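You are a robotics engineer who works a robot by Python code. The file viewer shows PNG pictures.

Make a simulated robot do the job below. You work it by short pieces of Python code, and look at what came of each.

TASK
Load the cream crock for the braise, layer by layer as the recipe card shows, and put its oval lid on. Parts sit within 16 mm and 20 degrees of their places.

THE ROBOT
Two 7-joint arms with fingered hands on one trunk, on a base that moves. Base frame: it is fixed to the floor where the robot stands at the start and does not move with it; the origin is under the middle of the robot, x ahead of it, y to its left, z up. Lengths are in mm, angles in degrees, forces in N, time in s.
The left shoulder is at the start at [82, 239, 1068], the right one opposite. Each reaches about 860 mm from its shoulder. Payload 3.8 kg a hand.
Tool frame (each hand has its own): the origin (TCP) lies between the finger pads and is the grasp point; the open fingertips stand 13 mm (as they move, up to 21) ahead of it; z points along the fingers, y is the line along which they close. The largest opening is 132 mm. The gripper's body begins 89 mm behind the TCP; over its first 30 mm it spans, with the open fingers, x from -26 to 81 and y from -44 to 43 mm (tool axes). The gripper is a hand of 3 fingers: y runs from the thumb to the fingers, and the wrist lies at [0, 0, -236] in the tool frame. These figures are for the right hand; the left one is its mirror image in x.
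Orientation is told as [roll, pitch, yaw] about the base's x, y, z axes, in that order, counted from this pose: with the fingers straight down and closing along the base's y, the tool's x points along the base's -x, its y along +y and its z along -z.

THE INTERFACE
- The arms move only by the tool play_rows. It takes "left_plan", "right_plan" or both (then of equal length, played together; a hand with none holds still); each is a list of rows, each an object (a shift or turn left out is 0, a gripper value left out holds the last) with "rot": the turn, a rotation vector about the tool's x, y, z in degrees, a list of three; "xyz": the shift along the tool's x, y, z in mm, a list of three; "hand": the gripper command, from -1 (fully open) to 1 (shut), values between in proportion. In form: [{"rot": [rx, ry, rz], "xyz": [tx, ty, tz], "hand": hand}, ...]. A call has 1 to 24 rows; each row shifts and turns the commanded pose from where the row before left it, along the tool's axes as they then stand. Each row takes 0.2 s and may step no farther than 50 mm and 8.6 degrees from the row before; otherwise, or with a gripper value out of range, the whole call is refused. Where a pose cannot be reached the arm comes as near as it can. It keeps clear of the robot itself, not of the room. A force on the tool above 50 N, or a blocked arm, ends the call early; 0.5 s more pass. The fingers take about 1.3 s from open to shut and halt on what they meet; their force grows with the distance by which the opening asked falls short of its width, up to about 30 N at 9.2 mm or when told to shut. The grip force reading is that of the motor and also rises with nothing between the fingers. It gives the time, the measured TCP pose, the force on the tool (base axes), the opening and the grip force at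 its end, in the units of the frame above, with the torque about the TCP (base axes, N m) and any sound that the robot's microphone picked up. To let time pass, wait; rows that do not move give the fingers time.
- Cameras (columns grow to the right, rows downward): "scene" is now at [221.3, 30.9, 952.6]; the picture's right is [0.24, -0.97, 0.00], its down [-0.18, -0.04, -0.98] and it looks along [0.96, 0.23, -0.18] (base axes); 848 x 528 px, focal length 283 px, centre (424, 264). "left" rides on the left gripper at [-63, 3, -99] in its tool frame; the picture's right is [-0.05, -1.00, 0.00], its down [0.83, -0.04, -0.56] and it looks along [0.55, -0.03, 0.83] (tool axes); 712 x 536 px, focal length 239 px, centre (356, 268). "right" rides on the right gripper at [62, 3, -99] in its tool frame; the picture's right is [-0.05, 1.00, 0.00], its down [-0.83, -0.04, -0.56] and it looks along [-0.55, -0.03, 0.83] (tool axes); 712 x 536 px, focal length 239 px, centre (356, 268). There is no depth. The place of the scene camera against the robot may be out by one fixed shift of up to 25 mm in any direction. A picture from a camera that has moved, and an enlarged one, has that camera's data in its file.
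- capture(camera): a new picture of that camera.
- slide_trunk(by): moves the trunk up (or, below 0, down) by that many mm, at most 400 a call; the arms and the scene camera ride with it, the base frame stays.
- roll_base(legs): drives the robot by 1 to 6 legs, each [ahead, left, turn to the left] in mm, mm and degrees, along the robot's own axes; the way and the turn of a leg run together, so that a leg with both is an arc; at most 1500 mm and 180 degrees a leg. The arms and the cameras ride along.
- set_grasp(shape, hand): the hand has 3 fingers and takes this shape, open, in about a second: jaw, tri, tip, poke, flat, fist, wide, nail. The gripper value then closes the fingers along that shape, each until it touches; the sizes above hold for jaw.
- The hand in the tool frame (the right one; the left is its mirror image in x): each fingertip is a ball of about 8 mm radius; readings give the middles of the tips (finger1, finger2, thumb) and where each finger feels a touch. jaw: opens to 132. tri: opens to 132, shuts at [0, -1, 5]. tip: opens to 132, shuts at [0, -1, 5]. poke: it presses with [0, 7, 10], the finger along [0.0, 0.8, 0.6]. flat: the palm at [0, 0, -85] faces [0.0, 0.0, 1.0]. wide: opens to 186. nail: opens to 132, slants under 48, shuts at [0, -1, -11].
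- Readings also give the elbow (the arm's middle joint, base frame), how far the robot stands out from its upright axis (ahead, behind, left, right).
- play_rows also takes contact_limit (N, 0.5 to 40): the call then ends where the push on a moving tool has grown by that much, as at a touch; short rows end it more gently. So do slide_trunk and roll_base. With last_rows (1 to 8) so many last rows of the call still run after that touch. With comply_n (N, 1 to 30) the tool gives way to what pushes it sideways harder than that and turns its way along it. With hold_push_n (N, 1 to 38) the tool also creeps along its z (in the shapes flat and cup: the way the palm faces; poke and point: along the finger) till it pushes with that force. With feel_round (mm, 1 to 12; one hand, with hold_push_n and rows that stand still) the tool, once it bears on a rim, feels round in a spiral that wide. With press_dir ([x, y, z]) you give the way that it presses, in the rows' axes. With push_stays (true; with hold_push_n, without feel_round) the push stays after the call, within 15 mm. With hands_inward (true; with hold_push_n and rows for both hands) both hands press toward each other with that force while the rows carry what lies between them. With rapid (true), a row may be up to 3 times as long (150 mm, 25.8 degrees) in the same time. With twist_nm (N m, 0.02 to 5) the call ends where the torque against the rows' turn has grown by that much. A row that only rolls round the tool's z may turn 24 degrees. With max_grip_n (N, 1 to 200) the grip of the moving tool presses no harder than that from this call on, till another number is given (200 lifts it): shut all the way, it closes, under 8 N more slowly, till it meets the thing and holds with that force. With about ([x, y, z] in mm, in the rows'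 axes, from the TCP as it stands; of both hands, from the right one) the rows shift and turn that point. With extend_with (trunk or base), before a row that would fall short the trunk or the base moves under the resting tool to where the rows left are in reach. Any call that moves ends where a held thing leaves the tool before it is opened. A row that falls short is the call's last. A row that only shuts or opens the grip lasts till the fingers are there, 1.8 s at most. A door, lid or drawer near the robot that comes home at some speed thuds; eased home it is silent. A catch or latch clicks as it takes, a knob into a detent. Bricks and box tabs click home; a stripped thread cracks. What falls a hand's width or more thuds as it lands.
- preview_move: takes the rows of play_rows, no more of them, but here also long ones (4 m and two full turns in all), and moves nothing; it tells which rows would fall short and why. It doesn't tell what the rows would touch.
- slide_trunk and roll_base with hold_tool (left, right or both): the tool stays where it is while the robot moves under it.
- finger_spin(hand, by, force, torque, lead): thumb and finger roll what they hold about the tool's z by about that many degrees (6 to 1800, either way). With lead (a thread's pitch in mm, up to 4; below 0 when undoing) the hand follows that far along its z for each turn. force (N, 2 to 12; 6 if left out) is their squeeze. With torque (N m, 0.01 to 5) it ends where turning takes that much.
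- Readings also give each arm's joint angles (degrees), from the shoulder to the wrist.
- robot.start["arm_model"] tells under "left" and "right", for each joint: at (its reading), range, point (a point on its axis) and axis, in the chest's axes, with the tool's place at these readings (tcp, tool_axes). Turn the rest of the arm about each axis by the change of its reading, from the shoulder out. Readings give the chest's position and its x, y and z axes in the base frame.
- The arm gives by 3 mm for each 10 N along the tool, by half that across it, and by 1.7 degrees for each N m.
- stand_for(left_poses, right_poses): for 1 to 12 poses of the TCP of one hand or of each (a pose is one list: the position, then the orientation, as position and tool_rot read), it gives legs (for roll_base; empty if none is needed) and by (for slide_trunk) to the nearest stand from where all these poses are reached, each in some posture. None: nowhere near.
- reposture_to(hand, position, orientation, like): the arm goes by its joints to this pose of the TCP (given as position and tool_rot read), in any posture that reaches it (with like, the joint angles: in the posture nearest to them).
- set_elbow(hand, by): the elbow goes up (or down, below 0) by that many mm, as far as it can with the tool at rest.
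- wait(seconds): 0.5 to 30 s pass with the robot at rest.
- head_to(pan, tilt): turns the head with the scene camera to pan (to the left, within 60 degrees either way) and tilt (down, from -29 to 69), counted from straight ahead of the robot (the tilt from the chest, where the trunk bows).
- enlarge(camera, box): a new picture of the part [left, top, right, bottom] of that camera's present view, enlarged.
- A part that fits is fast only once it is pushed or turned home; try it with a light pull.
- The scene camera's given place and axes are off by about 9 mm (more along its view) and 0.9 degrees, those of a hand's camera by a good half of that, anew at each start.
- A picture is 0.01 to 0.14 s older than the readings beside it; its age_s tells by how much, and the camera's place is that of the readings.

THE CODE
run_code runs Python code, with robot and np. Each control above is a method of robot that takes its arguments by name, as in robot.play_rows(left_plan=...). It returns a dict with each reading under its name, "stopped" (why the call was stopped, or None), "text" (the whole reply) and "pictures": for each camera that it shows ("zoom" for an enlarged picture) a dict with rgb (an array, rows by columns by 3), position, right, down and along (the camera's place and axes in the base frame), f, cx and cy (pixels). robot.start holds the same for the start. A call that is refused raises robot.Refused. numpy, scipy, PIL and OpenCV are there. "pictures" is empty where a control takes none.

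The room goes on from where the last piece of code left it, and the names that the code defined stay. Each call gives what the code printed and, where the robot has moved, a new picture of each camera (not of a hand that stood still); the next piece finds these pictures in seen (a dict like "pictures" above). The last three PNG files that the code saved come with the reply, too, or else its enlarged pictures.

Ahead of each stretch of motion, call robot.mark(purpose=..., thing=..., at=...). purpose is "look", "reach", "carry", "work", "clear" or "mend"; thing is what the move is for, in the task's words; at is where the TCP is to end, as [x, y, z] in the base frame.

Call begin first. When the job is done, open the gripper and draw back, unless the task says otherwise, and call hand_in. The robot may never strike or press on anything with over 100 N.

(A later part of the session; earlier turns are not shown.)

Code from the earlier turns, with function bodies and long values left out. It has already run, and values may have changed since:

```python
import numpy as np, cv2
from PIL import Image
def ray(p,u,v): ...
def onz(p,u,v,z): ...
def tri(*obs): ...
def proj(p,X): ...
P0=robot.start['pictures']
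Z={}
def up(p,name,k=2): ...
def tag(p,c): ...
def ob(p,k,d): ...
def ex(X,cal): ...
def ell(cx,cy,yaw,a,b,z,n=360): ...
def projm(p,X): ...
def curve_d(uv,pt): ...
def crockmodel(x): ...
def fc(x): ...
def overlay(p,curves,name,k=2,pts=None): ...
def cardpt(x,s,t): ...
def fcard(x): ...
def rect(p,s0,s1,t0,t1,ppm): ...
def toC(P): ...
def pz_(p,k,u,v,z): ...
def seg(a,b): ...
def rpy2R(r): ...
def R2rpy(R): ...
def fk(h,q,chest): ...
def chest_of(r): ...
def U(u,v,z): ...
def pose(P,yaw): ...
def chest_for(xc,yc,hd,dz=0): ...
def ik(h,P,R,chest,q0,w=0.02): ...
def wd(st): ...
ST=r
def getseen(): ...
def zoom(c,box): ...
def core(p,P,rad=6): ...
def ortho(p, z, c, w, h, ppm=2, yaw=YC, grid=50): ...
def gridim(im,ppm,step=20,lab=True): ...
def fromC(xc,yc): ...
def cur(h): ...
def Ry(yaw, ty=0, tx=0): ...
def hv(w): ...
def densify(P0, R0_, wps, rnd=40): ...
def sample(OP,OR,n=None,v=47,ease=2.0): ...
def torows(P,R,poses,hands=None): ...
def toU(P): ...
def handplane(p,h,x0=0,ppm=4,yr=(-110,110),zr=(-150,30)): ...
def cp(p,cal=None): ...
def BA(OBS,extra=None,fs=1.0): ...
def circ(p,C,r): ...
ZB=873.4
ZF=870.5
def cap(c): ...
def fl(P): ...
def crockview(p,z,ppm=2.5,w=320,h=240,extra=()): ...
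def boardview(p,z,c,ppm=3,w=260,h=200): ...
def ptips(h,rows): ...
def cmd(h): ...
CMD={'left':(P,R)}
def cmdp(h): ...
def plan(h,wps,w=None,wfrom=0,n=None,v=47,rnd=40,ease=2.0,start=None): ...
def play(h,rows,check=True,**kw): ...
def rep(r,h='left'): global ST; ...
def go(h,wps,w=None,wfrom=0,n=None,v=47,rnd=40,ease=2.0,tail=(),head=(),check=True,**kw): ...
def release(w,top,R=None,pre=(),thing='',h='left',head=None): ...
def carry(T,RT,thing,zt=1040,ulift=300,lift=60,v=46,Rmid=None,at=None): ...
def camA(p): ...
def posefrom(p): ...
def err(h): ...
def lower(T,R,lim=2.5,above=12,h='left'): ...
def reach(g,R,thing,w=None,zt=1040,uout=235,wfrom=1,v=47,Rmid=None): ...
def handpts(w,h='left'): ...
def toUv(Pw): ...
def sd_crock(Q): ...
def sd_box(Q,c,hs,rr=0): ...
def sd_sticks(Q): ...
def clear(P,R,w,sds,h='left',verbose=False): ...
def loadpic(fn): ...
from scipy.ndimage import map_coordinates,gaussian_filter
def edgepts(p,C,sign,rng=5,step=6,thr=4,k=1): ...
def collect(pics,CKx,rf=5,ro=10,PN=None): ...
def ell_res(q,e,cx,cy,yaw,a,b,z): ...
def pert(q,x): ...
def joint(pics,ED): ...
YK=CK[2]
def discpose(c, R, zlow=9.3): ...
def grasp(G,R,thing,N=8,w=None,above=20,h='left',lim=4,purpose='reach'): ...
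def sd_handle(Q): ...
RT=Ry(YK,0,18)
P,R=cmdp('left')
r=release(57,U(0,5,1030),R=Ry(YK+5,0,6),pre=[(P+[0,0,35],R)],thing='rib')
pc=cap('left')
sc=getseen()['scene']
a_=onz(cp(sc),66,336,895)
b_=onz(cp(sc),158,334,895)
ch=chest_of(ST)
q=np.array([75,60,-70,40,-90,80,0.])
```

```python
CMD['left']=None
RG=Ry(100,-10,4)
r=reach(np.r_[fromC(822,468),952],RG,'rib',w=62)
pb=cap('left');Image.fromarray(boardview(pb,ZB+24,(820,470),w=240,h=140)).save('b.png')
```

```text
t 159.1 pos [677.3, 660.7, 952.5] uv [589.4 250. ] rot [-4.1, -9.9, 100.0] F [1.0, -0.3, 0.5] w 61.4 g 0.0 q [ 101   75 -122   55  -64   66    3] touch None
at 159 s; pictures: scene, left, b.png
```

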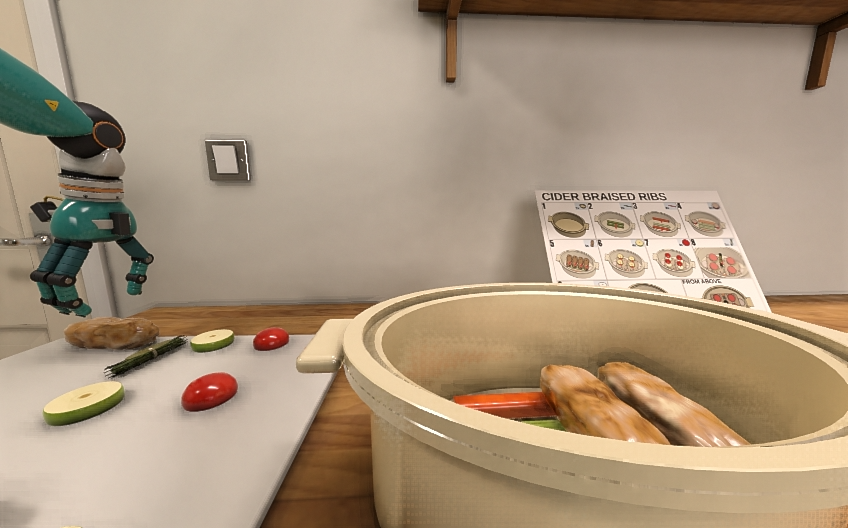

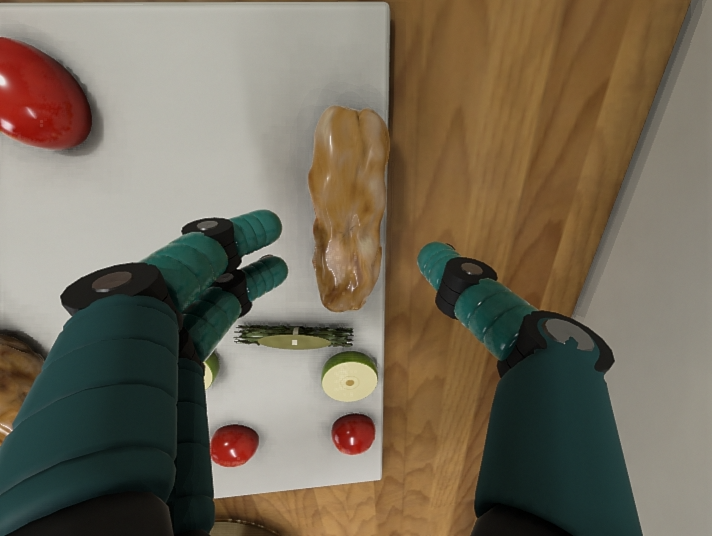

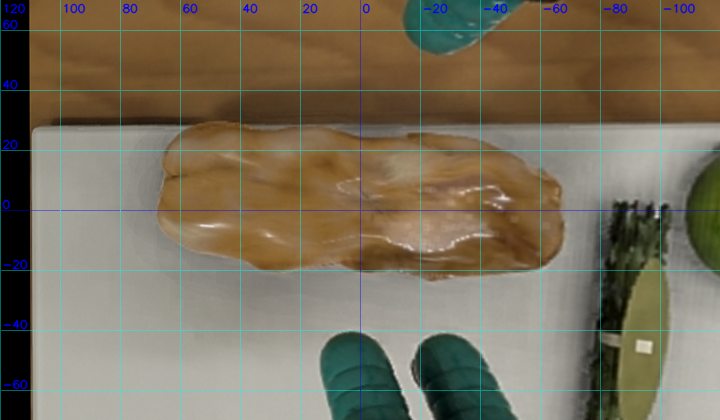

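```python
G=np.r_[fromC(823.3,470),ZB+20.5]-RG@np.array([0,0,4.8])
r=grasp(G,RG,'rib',N=13,w=58)
print(r['left_fingertips'])
```

```text
t 161.6 pos [678.9, 660.4, 898.2] uv [588.7 251.5] rot [-4.1, -10.0, 100.0] F [0.7, 0.0, 0.1] w 57.4 g 0.0 q [  94   72 -120   53  -63   61    3] touch None
t 163.0 pos [678.6, 660.4, 898.1] uv [588.7 251.2] rot [-4.0, -9.9, 100.0] F [0.5, -0.4, 0.3] w 39.8 g 13.2 q [  94   72 -120   53  -63   61    3] touch [[-12.3, 22.2, 4.7], [11.8, 21.9, 4.6], [0.7, -22.3, 3.3]]
[[-11.9, 27.6, 4.9], [12.3, 28.2, 4.7], [-0.1, -27.9, 3.8]]
at 163 s; pictures: scene, left
```

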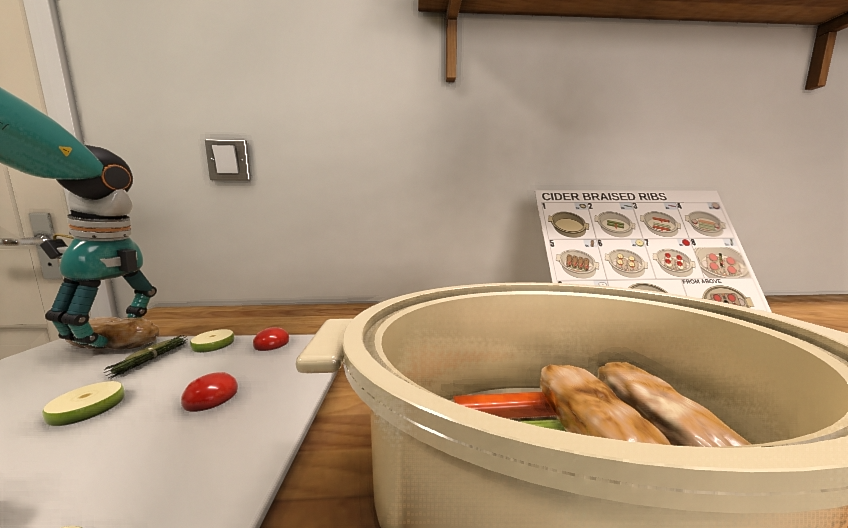

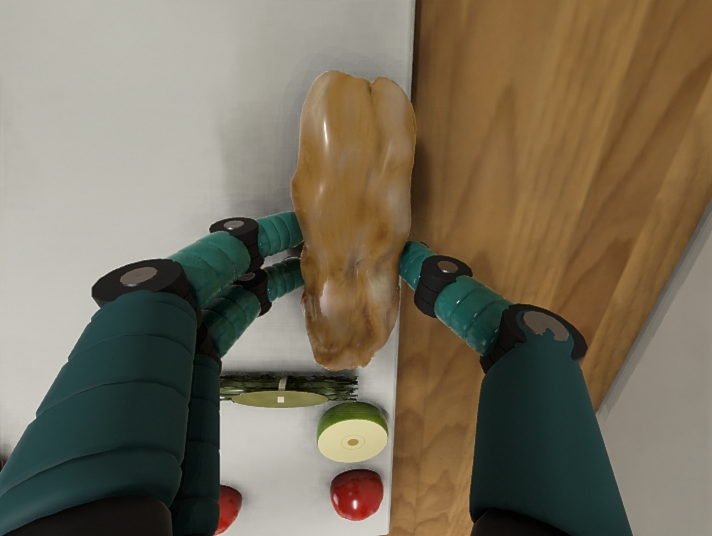

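```python
RT=Ry(YK,0,18)@Ry(100).T@RG
T=U(31,0.5,ZF+18+22.5)-RT@np.array([0,0,5.2]);print(toU(T),T[2])
r=carry(T+[0,0,35]+3*(U(1,0,0)-U(0,0,0)),RT,'rib',zt=1058,ulift=300,lift=60,at=T,v=44)
```

```text
[32.92 -0.4 ] 915.7464058997865
t 167.6 pos [591.6, 57.3, 949.3] uv [34.4 -1.8] rot [-22.1, -9.3, 19.4] F [-0.1, 0.0, -1.8] w 39.7 g 13.6 q [ 116   44 -109  114  -98   39   26] touch [[-11.6, 21.7, 5.9], [11.2, 22.7, 5.6], [0.0, -22.0, 2.6]]
at 168 s; pictures: scene, left
```

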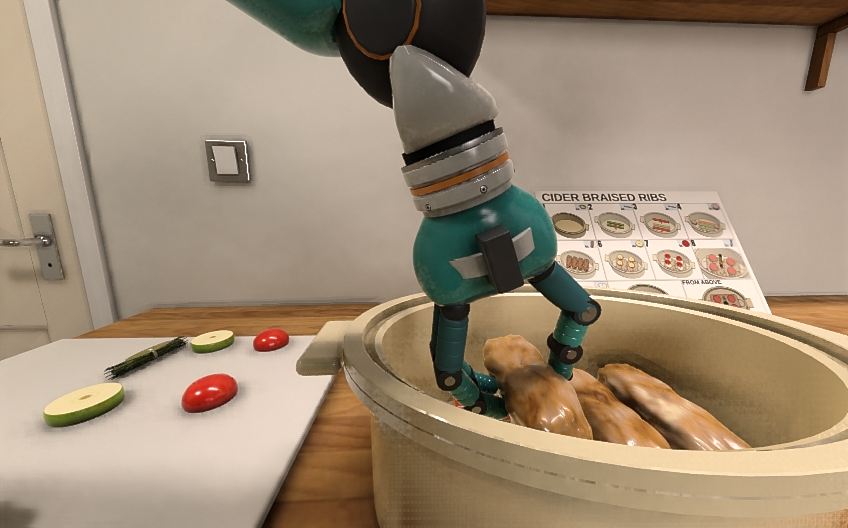

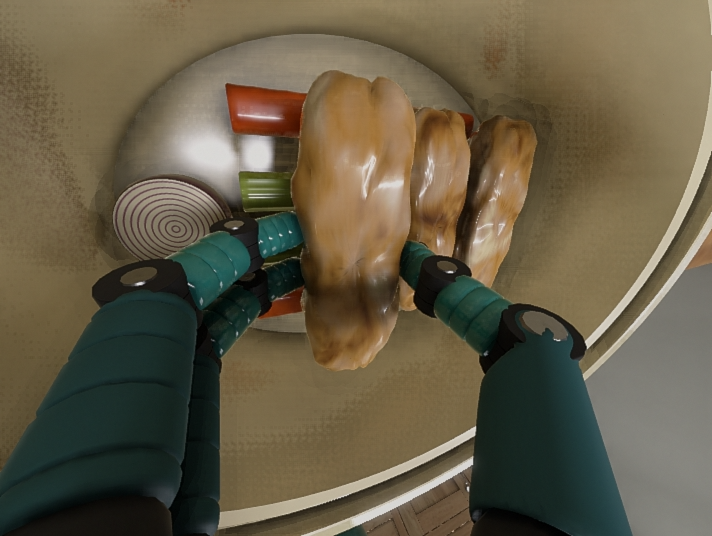

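```python
r=lower(T+[0,0,2],RT,above=20,lim=2.5)
assert r['left_position'][2]<924
P,R=cmdp('left')
r=release(54,U(40,0,1030),R=Ry(YK-3,0,6),pre=[(P+[0,0,35],R)],thing='rib')
pc=cap('left');Image.fromarray(crockview(pc,ZF+18+22)).save('a.png')
```

```text
t 169.7 pos [592.4, 57.1, 918.5] uv [34.  -1.1] rot [-22.1, -9.3, 19.4] F [0.0, -0.3, -0.1] w 39.7 g 12.6 q [ 113   42 -111  113 -104   38   30] touch [[-12.1, 21.4, 5.3], [10.5, 22.8, 4.6], [-0.5, -22.7, 2.8]]
t 172.2 pos [591.2, 62.3, 1031.5] uv [39.3 -0.8] rot [-6.0, 0.2, 13.3] F [-0.8, 1.3, 0.1] w 53.6 g 0.1 q [ 121   40 -101   96  -61   65   -6] touch None
at 172 s; pictures: scene, left, a.png
```

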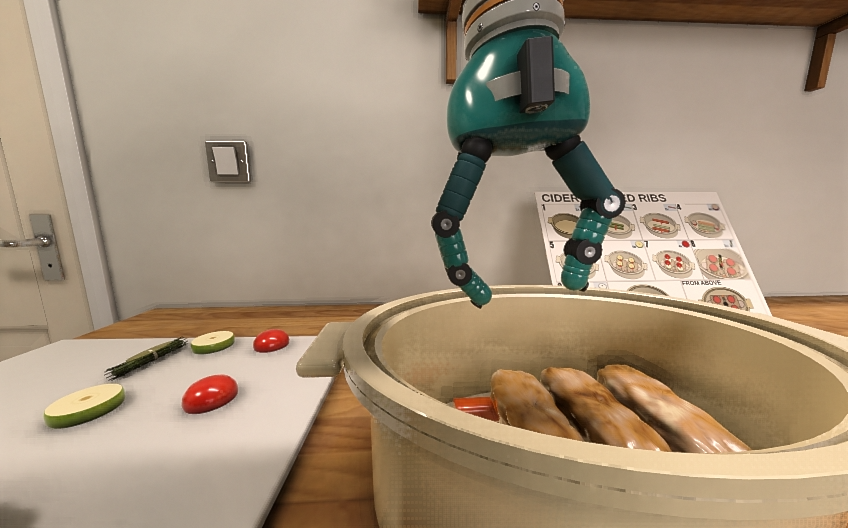

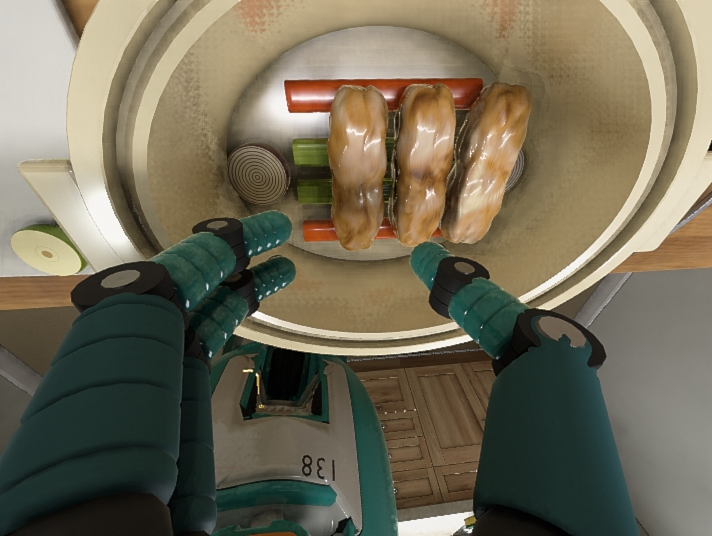

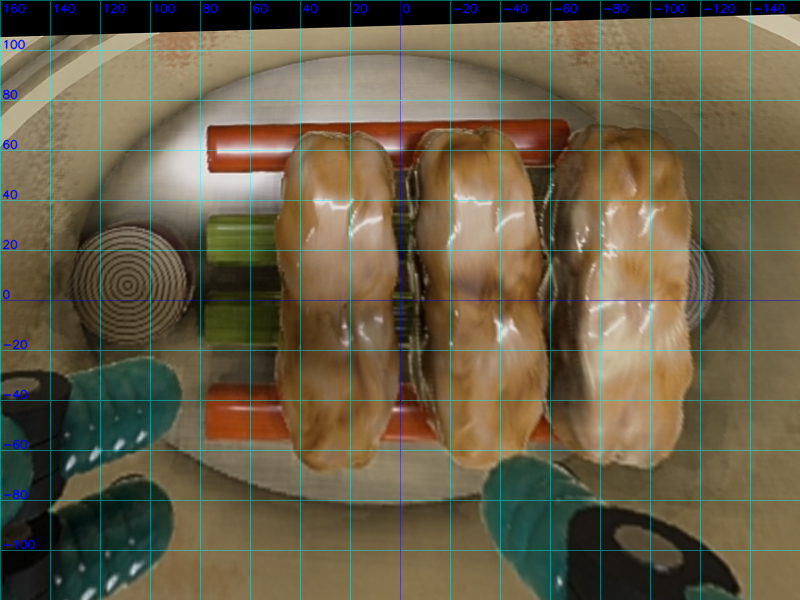

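```python
RG=Ry(-76)
r=reach(np.r_[fromC(531,334),950],RG,'rib',w=62)
pb=cap('left');Image.fromarray(boardview(pb,ZB+24,(530,335),w=240,h=120)).save('b.png')
```

```text
t 175.5 pos [431.7, 458.1, 948.5] uv [464.  -42.6] rot [0.1, 0.1, -76.1] F [-0.2, -0.1, -0.1] w 61.9 g 0.0 q [ 100  112 -106  135  -86   69 -126] touch None
at 175 s; pictures: scene, left, b.png
```

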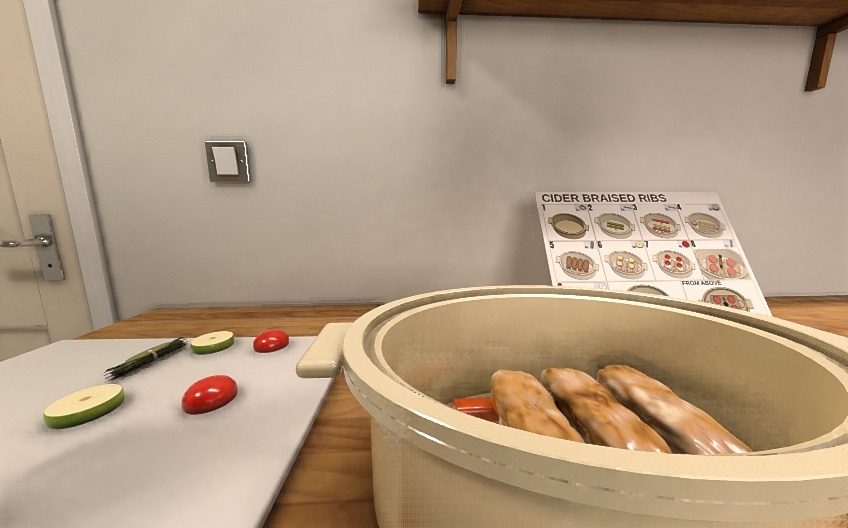

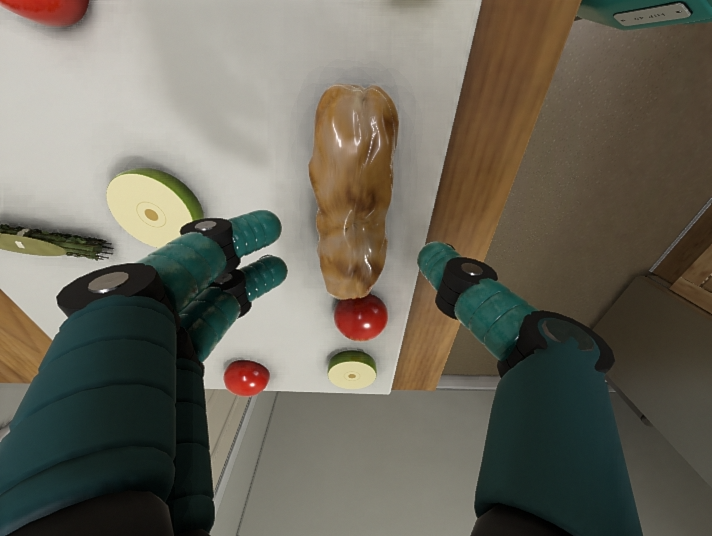

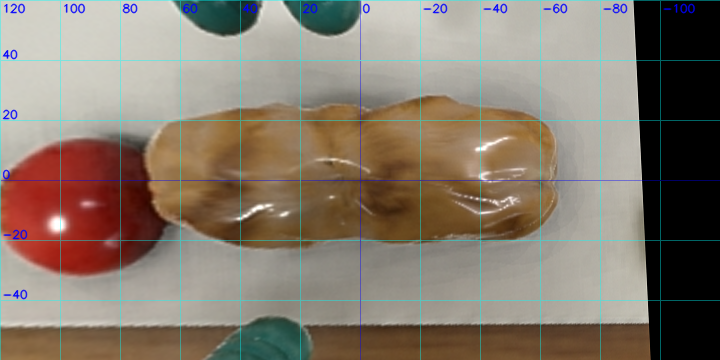

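```python
RG=Ry(-74.8);G=np.r_[fromC(532,337),ZB+28]
r=grasp(G,RG,'rib',N=13,w=58);print(r['left_fingertips'])
assert not r['stopped'] and 38<r['left_gripper_width']<44
RT=Ry(YK,0,-12);T=U(83.5,0,ZF+18+39)-RT@np.array([0,0,8]);print(toU(T),T[2],clear(T,RT,47,[sd_crock],verbose=True),clear(T+4*(U(1,0,0)-U(0,0,0)),RT,40,[sd_crock]))
r=carry(U(82,0,968),RT,'rib',zt=1060,ulift=300,lift=70,at=T,v=44)
```

```text
t 177.8 pos [431.3, 458.3, 901.3] uv [464.3 -42.9] rot [0.1, 0.0, -75.1] F [-0.3, 0.2, 0.5] w 57.4 g 0.1 q [  93  108 -110  134  -93   61 -123] touch None
t 179.2 pos [431.2, 458.2, 901.3] uv [464.2 -43.1] rot [0.2, -0.1, -75.1] F [-0.2, 0.7, -0.1] w 39.2 g 13.3 q [  93  108 -110  134  -93   61 -123] touch [[-11.5, 21.8, 5.0], [11.1, 22.1, 5.6], [0.1, -21.9, 4.5]]
[[-11.7, 27.6, 5.1], [12.5, 28.3, 4.5], [0.0, -28.5, 4.2]]
sd_crock [ 12.  56. -44.  11.] [127. -12. 990.] 6.1
[81.84  0.  ] 935.3251808058704 [6.1] [4.4]
t 183.0 pos [578.5, 105.0, 968.5] uv [83.9 -1. ] rot [12.2, 0.4, 16.2] F [-0.2, 0.3, -1.6] w 39.2 g 13.1 q [ 118   32 -105   91  -65   76   -1] touch [[-12.4, 21.7, 5.0], [12.0, 21.9, 5.2], [0.4, -22.2, 4.1]]
at 183 s; pictures: scene, left
```

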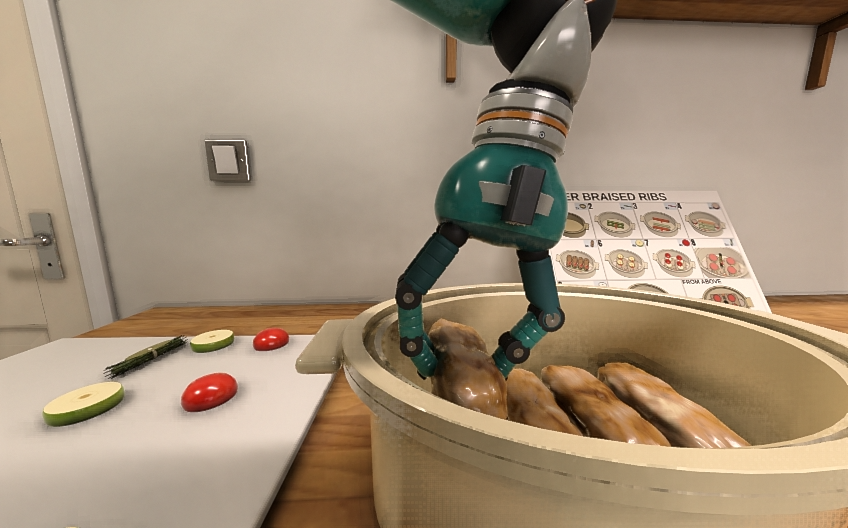

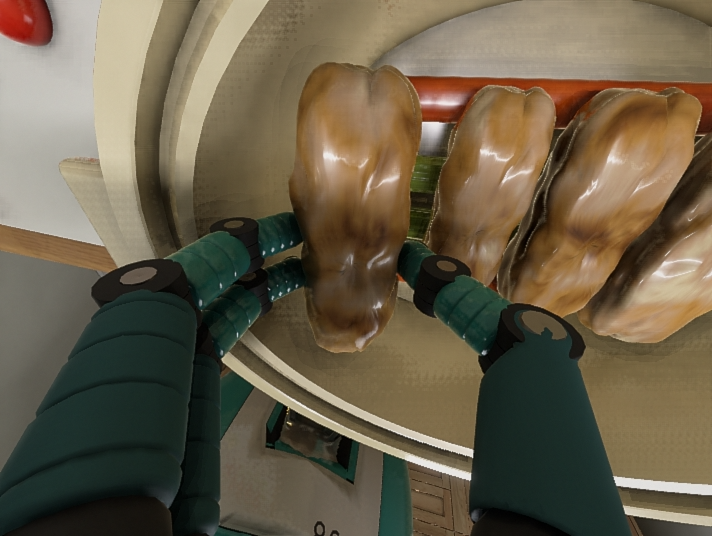

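```python
CMD['left']=None
r=go('left',[(U(85.5,0,950),RT),(U(85.5,0,934),RT),(U(82,0,932),RT)],v=5,rnd=2,ease=1,contact_limit=3.5)
```

```text
t 185.2 pos [578.8, 104.4, 932.0] uv [83.2 -0.9] rot [12.1, 0.4, 16.1] F [-0.5, 0.6, -0.7] w 38.8 g 12.7 q [ 115   30 -107   90  -67   73   -1] touch [[-11.6, 21.9, 4.8], [11.0, 21.6, 5.0], [0.1, -23.8, 2.9]]
at 185 s; pictures: scene, left
```

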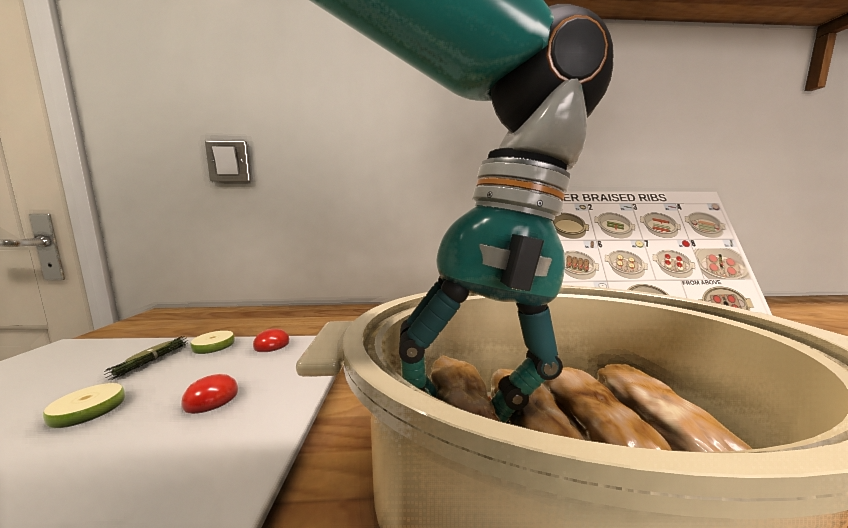

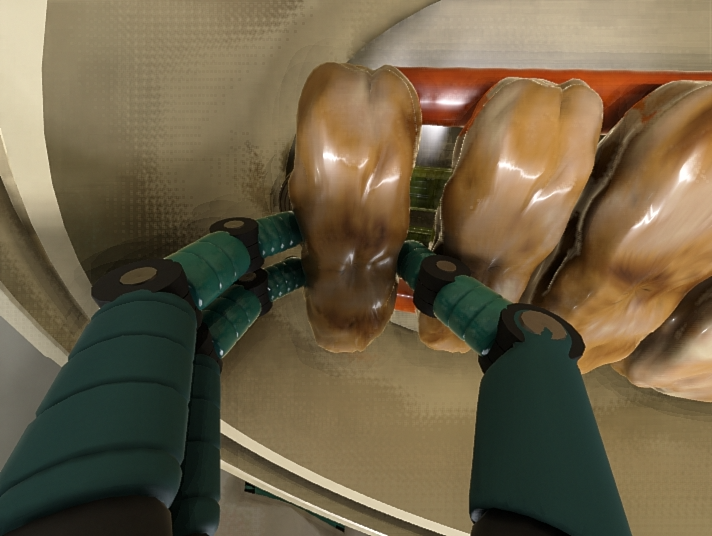

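```python
P,R=cmdp('left')
r=release(47,U(65,0,1030),R=Ry(YK,0,-4),pre=[(P+[0,0,35],R)],thing='rib')
pc=cap('left');Image.fromarray(crockview(pc,ZF+18+24)).save('a.png')
```

```text
t 187.4 pos [583.4, 84.5, 1030.2] uv [62.8 -2. ] rot [3.8, 0.2, 16.6] F [-0.1, -0.6, -0.1] w 47.6 g 0.0 q [ 121   38 -100   93  -62   76   -2] touch None
at 187 s; pictures: scene, left, a.png
```

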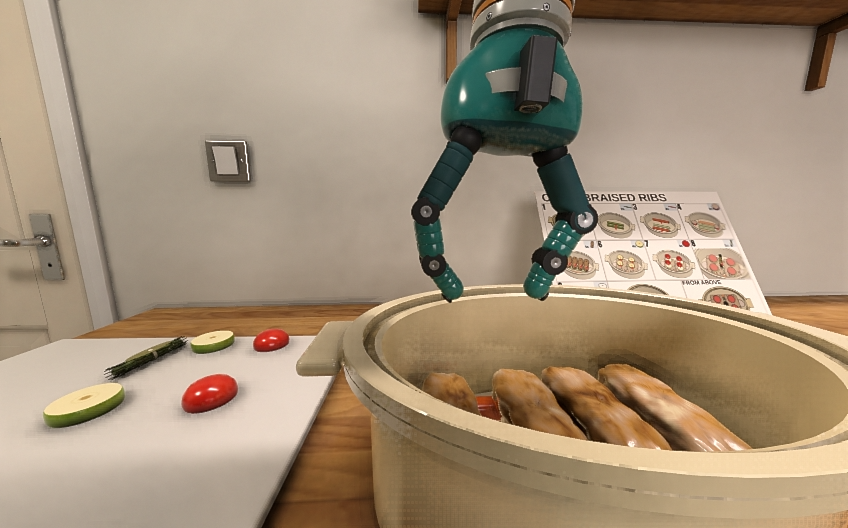

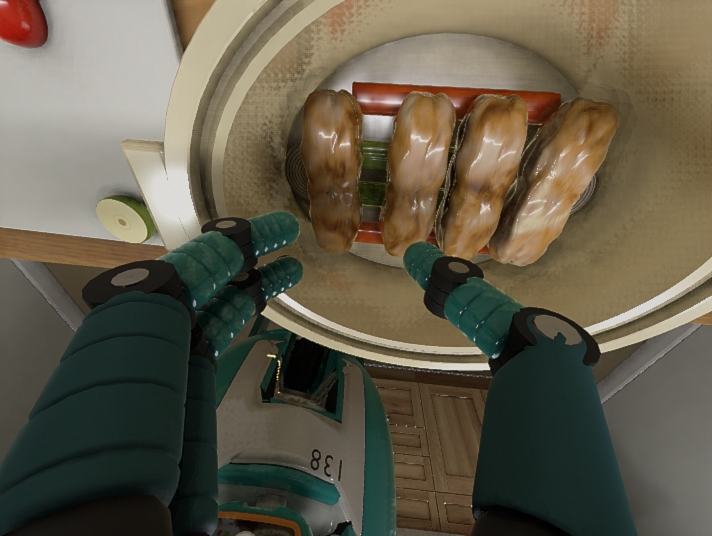

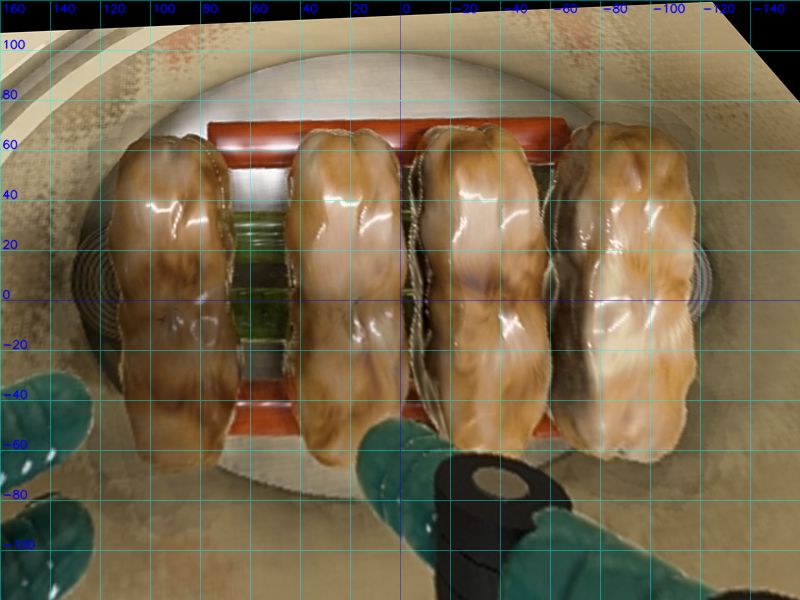

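```python
def toolpt(p,u,v,x0):
    Pm,Rm=posefrom(p);o,d=ray(cp(p),u,v);o=Rm.T@(o-Pm);d=Rm.T@d;return o+d*(x0-o[0])/d[0]
for x0 in(-21,-23):
    print('open132',toolpt(P0['left'],144,227.5,x0),toolpt(P0['left'],89,286.5,x0),'open44',toolpt(Z['l3'],313,306,x0),toolpt(Z['l3'],182,377.5,x0))
print('thumb132',toolpt(P0['left'],540,273,-10),toolpt(P0['left'],566,333,-11),'thumb44',toolpt(Z['l3'],620,364,-10))
zc=zoom('left',[270,70,470,270]);Image.fromarray(np.hstack([crockview(zc,ZF+18+22,3,300,180)[:,:520],crockview(zc,ZF+18,3,300,180)[:,:520]])).save('a.png');print(toU(cp(zc)['position']),cp(zc)['position'][2])
```

```text
open132 [-21.    69.88 -19.91] [-21.    60.11 -50.33] open44 [-21.    45.11 -13.39] [-21.    53.83 -45.79]
open132 [-23.    66.24 -23.8 ] [-23.    56.98 -52.59] open44 [-23.    42.78 -17.62] [-23.    51.04 -48.29]
thumb132 [-10.   -71.28 -17.72] [-11.   -58.01 -48.48] thumb44 [-10.   -38.26 -16.21]
[58.68 57.38] 1123.3727794161398
at 187 s; pictures: a.png
```

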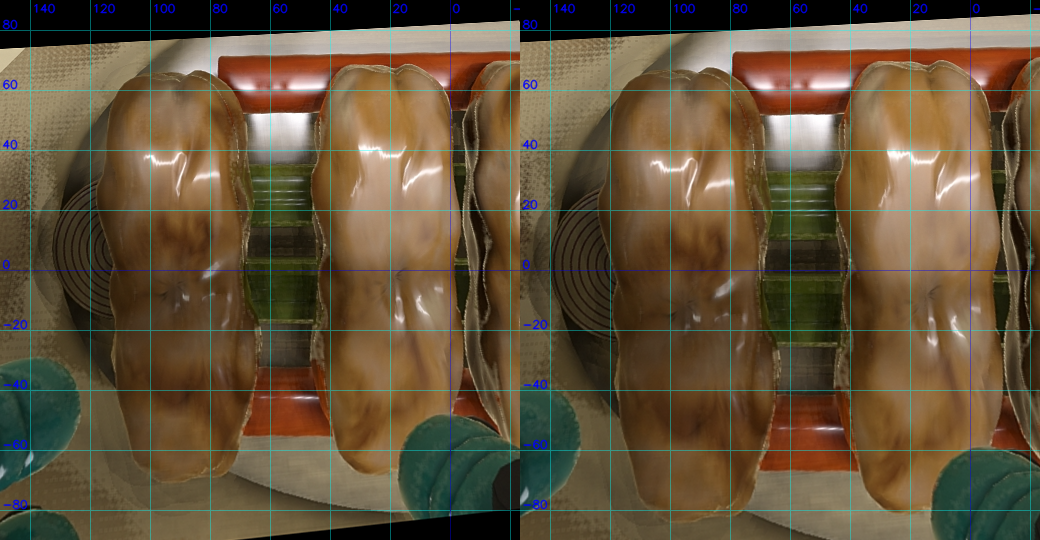

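```python
RT=Ry(YK,0,14.5);off=RT@np.array([0,74.3,5]);zf=ZF+18+17
A=U(125,0,zf)-off;B=U(109.5,0,zf)-off;print(toU(A),A[2],toU(B))
robot.mark(purpose="mend",thing="rib",at=fl(B))
r=go('left',[(A+[0,0,75],RT),(A+[0,0,32],RT)],w=132,v=16,rnd=10)
r=go('left',[(A,RT),(B,RT)],v=5,rnd=1,ease=1,contact_limit=5)
pc=cap('left');Image.fromarray(crockview(pc,ZF+18+22)).save('a.png')
```

```text
[54.32  0.  ] 928.9439725031356 [38.82  0.  ]
t 189.8 pos [588.1, 78.3, 962.2] uv [55.6  0.7] rot [-14.4, 0.0, 16.6] F [-0.1, 0.6, 0.2] w 131.0 g 0.0 q [ 112   46 -102  106  -75   52    2] touch None
t 192.4 pos [591.5, 62.4, 929.4] uv [39.3 -0.5] rot [-14.4, 0.0, 16.6] F [0.1, 1.9, -0.7] w 131.9 g 0.0 q [ 110   42 -104  102  -78   49    4] touch [[-11.9, 68.7, 4.0], None, None]
at 192 s; pictures: scene, left, a.png
```

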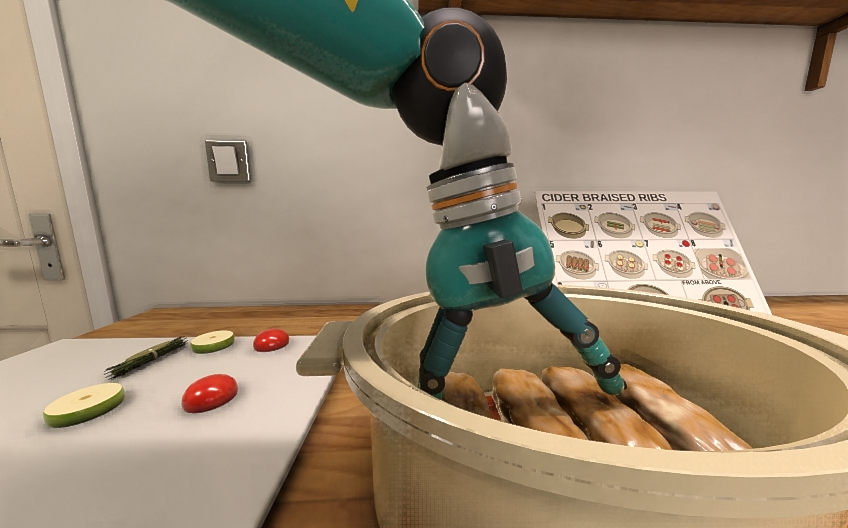

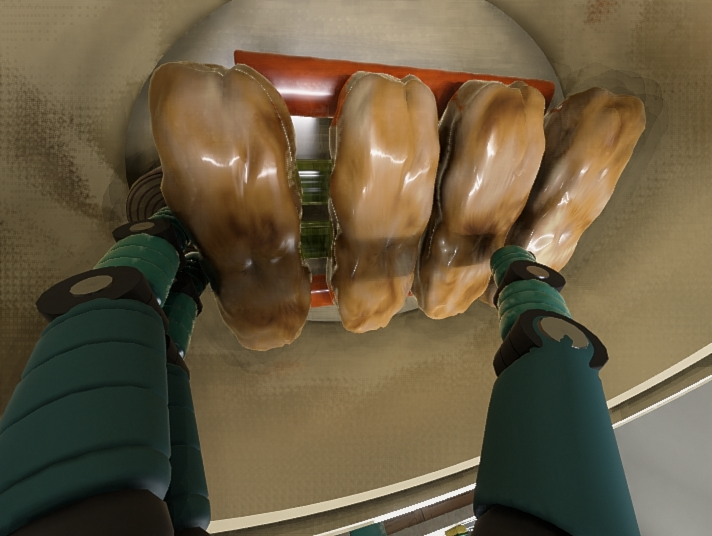

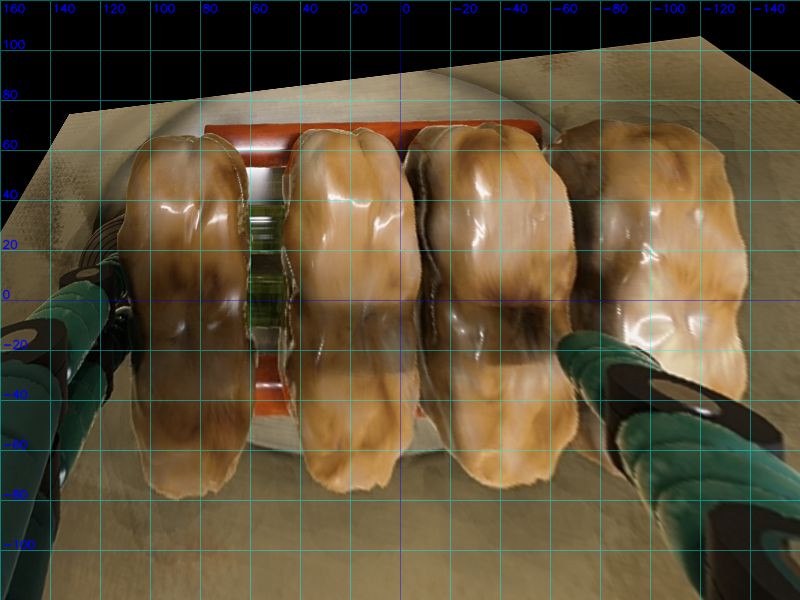

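```python
du=U(1,0,0)-U(0,0,0);dv=U(0,1,0)-U(0,0,0)
P,R=cmdp('left')
r=go('left',[(P-3*du,R)],n=2)
P,R=cmdp('left');robot.mark(purpose="clear",thing="rib",at=fl(U(50,0,1030)))
r=go('left',[(P+6*du+[0,0,4],R),(P+6*du+[0,0,45],R),(U(50,0,1030),Ry(YK,0,4))],v=35,rnd=4,w=68,wfrom=3)
pc=cap('left');Image.fromarray(crockview(pc,ZF+18+22)).save('a.png')
def handpts(w,h='left'):
    yt=w/2+8.4;I=lambda a:np.interp(yt,[17,30.4,45,74],a)
    F=[(yt,5),(yt+I([13.5,15,11,-3.5]),I([-14,-12,-15,-19])),(I([43,54,59,61]),I([-46,-45,-46,-49])),(31,-88)]
    Th=[(-yt,4),(-yt-I([9,7.5,5,-3.5]),-16),(-I([46,53,56,58]),I([-46,-45,-46,-48])),(-30,-88)]
    out=[]
    for x,ch_ in((12,F),(-12,F),(0,Th)):
        for k,(ra,rb) in enumerate([(8.2,9),(10,10.5),(11,11.5)]):
            for t in np.linspace(0,1,5): out.append((x,ch_[k][0]+(ch_[k+1][0]-ch_[k][0])*t,ch_[k][1]+(ch_[k+1][1]-ch_[k][1])*t,ra+(rb-ra)*t))
    for y in(-22,0,22):
        for x in(-5,5): out+=[(x,y,-112,24),(x,y*.7,-130,24)]
    s=-1 if h=='left' else 1
    for y in(-5,9): out+=[(s*66,y,-102,14),(s*70,y,-115,13)]
    out+=[(-s*30,0,-122,12),(0,0,-165,34),(0,0,-200,32),(0,0,-236,42)]
    return np.array(out)
def sd_cyl(Q,u,v,r,z0,z1):
    a=np.hypot(Q[:,0]-u,Q[:,1]-v)-r;b=np.abs(Q[:,2]-(z0+z1)/2)-(z1-z0)/2;return np.where((a>0)&(b>0),np.hypot(a,b),np.maximum(a,b))
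ZR=ZF+18+40;AP=[(-56,34),(-56,-34),(52.5,34),(52.5,-34)]
for i,(u,v) in enumerate(AP):
    oth=lambda Q:np.min([sd_cyl(Q,*AP[j],27.5,ZR,ZR+16) for j in range(4) if j!=i],0)
    print((u,v),[(dy,clear(U(u,v,ZR+15),Ry(YK+dy),61,[lambda Q:sd_crock(Q),oth])) for dy in(-30,-15,0,15,30)])
```

```text
t 193.3 pos [591.5, 59.3, 929.4] uv [36.4 -1.4] rot [-14.4, 0.0, 16.6] F [0.1, 1.4, -0.5] w 132.0 g 0.1 q [ 110   41 -103  102  -78   49    4] touch [[-12.4, 65.9, 6.9], None, None]
t 194.8 pos [589.0, 72.4, 1030.2] uv [49.6 -0.1] rot [-3.9, 0.0, 16.5] F [0.4, 0.4, -0.2] w 90.5 g 0.1 q [120  41 -99  96 -64  68  -2] touch None
(-56, 34) [(-30, [22.7, 23.3]), (-15, [21.0, 20.9]), (0, [12.5, 23.2]), (15, [5.4, 20.9]), (30, [-0.2, 11.4])]
(-56, -34) [(-30, [-0.2, 11.4]), (-15, [5.4, 20.9]), (0, [12.5, 23.2]), (15, [21.0, 20.9]), (30, [22.7, 23.3])]
(52.5, 34) [(-30, [-4.4, 23.3]), (-15, [-0.0, 31.4]), (0, [6.4, 29.1]), (15, [14.4, 22.1]), (30, [23.4, 11.4])]
(52.5, -34) [(-30, [23.4, 11.4]), (-15, [14.4, 22.1]), (0, [6.4, 29.1]), (15, [-0.0, 31.4]), (30, [-4.4, 23.3])]
at 195 s; pictures: scene, left, a.png
```

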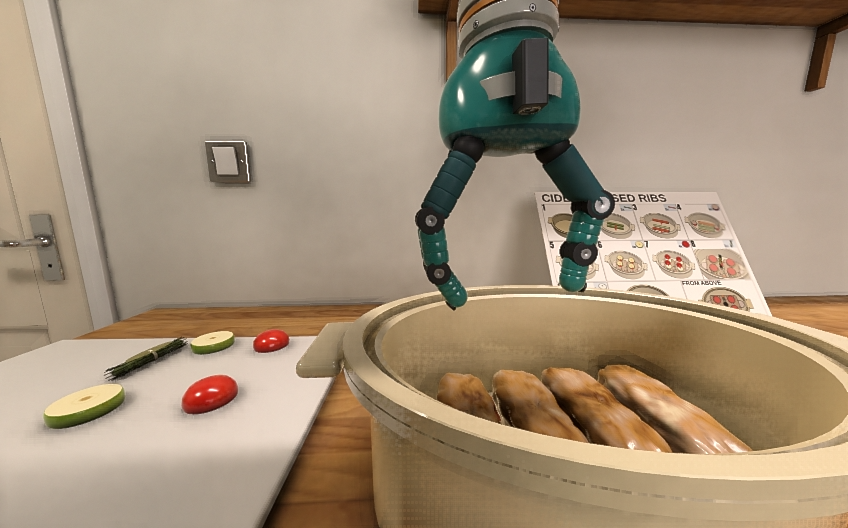

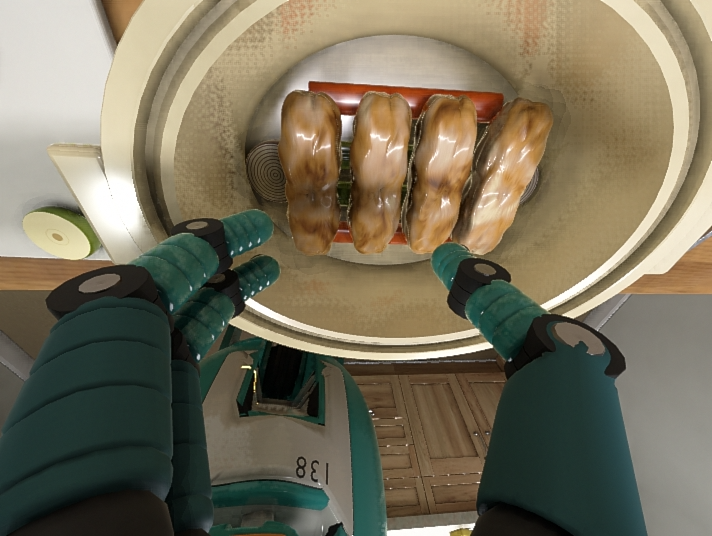

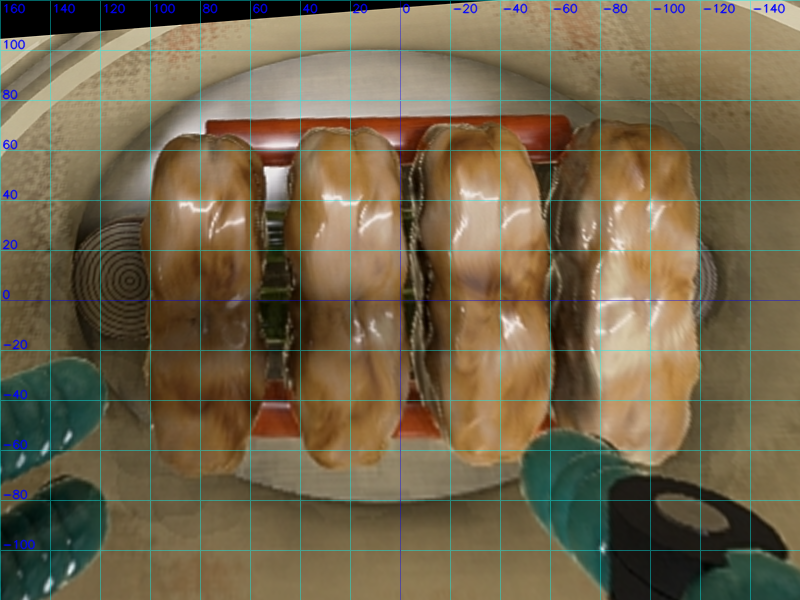

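```python
from scipy.signal import fftconvolve
def finddisc(p,z,c,r,kind,span=130,ppm=2):
    im,XY=ortho(p,z,c,span,span,ppm);f=gaussian_filter(im.astype(float),(1,1,0));R_,G_,B_=f[...,0],f[...,1],f[...,2]
    if kind=='tom': m=((R_>1.9*G_)&(R_>55)&(G_<1.6*B_+18)).astype(np.uint8);m=cv2.morphologyEx(m,cv2.MORPH_CLOSE,np.ones((15,15)))
    else: m=((G_>0.88*R_)&(R_>0.93*G_)&(B_<0.86*G_)&(B_>0.5*G_)&(G_>85)).astype(np.uint8);m=cv2.morphologyEx(m,cv2.MORPH_OPEN,np.ones((5,5)))
    k=int((r+4)*ppm);yy,xx=np.mgrid[-k:k+1,-k:k+1];d=np.hypot(yy,xx)/ppm
    K=((d<r)&(d>r-3))*1.0-((d>=r)&(d<r+3))*1.0+(d<=r-3)*0.05
    s=fftconvolve(m.astype(float),K,'same');i,j=np.unravel_index(s.argmax(),s.shape);q=s.max()/K[K>0].sum()
    cv2.circle(im,(int(j),int(i)),int(r*ppm),(0,0,255),1,cv2.LINE_AA)
    return XY[i,j],round(float(q),2),im
def pickdisc(c,RG,kind,thing,w=68,N=6,zlow=9.3,uout=235):
    r_,z=(27,ZB+16) if kind=='ap' else (25,ZB+5)
    G=discpose(fromC(*c),RG,zlow);reach(G+[0,0,40],RG,thing,w=w,uout=uout)
    c2,q,im=finddisc(cap('left'),z,fromC(*c),r_,kind);print('found',toC(c2).round(1),q);Image.fromarray(im).save('b.png')
    return c2,q
RG=Ry(YK-10);c2,q=pickdisc((670,344),RG,'ap','apple slice')
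```

```text
t 198.1 pos [559.9, 501.4, 927.0] uv [469.5  92.6] rot [-0.1, -0.1, 6.5] F [-0.4, -0.8, -0.5] w 67.8 g 0.1 q [ 102   93 -113  104  -77   64  -58] touch None
found [669.8 345.2] 0.86
at 198 s; pictures: scene, left, b.png
```

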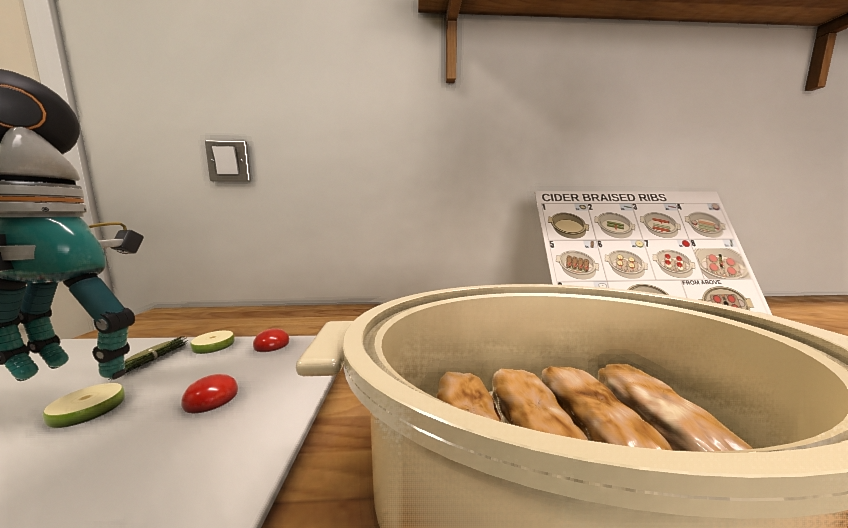

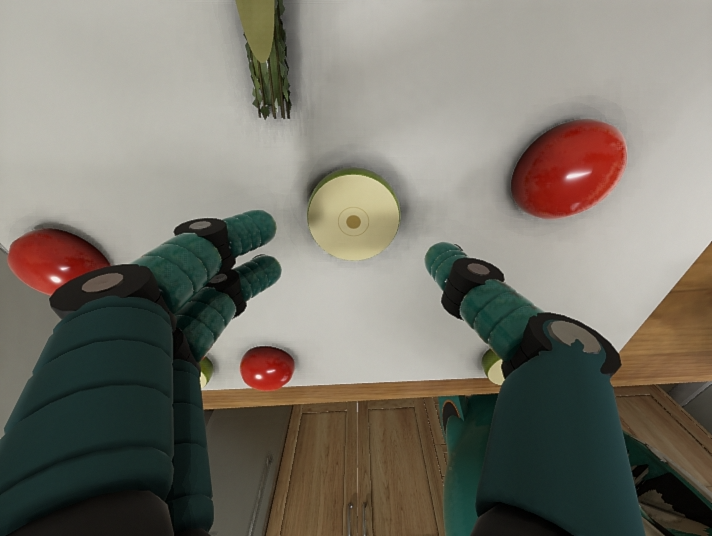

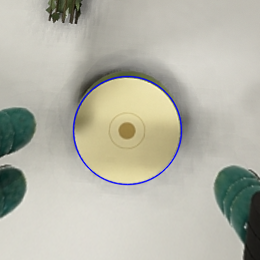

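```python
def held_off():
    # centre of the held disc in the tool frame, from the three tip readings
    t=np.array(ST['left_fingertips'])[:,:2];A=2*(t[1:]-t[0]);b=(t[1:]**2).sum(1)-(t[0]**2).sum();c=np.linalg.solve(A,b);return np.r_[0,c[1],0]
def takeplace(c2,RG,uv,zs,RT,thing,N=7,zlow=9.3,wlim=(42,58),ulift=290):
    r=grasp(discpose(c2,RG,zlow),RG,thing,N=N);print(r['left_fingertips'])
    assert not r['stopped'] and wlim[0]<r['left_gripper_width']<wlim[1]
    dz=(r['left_position'][2]+cmdp('left')[0][2])/2-ZB;o=held_off();T=U(*uv,zs+dz)-RT@o;print('off',o,'dz',dz)
    r=carry(T+[0,0,22],RT,thing,zt=1040,ulift=ulift,lift=65,at=T)
    assert not r['stopped']
    return T
RT=Ry(YK-10);T=takeplace(c2,RG,(-56.5,34),ZR,RT,'apple slice')
r=lower(T-[0,0,4],RT,lim=2)
```

```text
t 200.1 pos [559.3, 501.7, 886.5] uv [470.   92.1] rot [-0.1, -0.1, 6.6] F [-0.2, 0.9, 0.6] w 67.8 g 0.0 q [  97   90 -114  103  -79   58  -58] touch None
t 201.4 pos [559.5, 501.5, 886.7] uv [469.7  92.2] rot [-0.2, -0.2, 6.6] F [-0.6, 0.7, 0.9] w 48.5 g 7.0 q [  97   90 -114  103  -79   58  -58] touch [[-10.1, 26.1, 5.8], [9.9, 26.0, 5.7], [0.5, -26.4, 4.2]]
[[-11.7, 32.2, 5.2], [12.1, 32.4, 4.7], [0.6, -33.3, 3.7]]
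off [0.   0.58 0.  ] dz 13.90005440220591
t 205.3 pos [651.6, -19.9, 964.3] uv [-56.5  34.1] rot [0.1, 0.1, 6.0] F [-0.6, 0.5, -0.5] w 48.0 g 6.8 q [ 113   15 -100   60  -63   74  -22] touch [[-10.0, 25.6, 5.3], [9.3, 25.5, 6.0], [-0.2, -25.3, 4.8]]
t 207.1 pos [650.3, -21.7, 943.1] uv [-57.9  32.3] rot [0.1, 0.1, 6.0] F [-0.2, 0.5, 0.8] w 48.0 g 7.2 q [ 111   14 -100   59  -64   73  -22] touch [[-9.9, 26.2, 6.6], [8.8, 26.1, 5.9], [-0.3, -26.8, 4.1]]
   stopped in row 6 (left hand): the force on the tool changed by as much as was asked; the commanded pose now lies on the row's line, as far along as the tool got
at 207 s; pictures: scene, left
```

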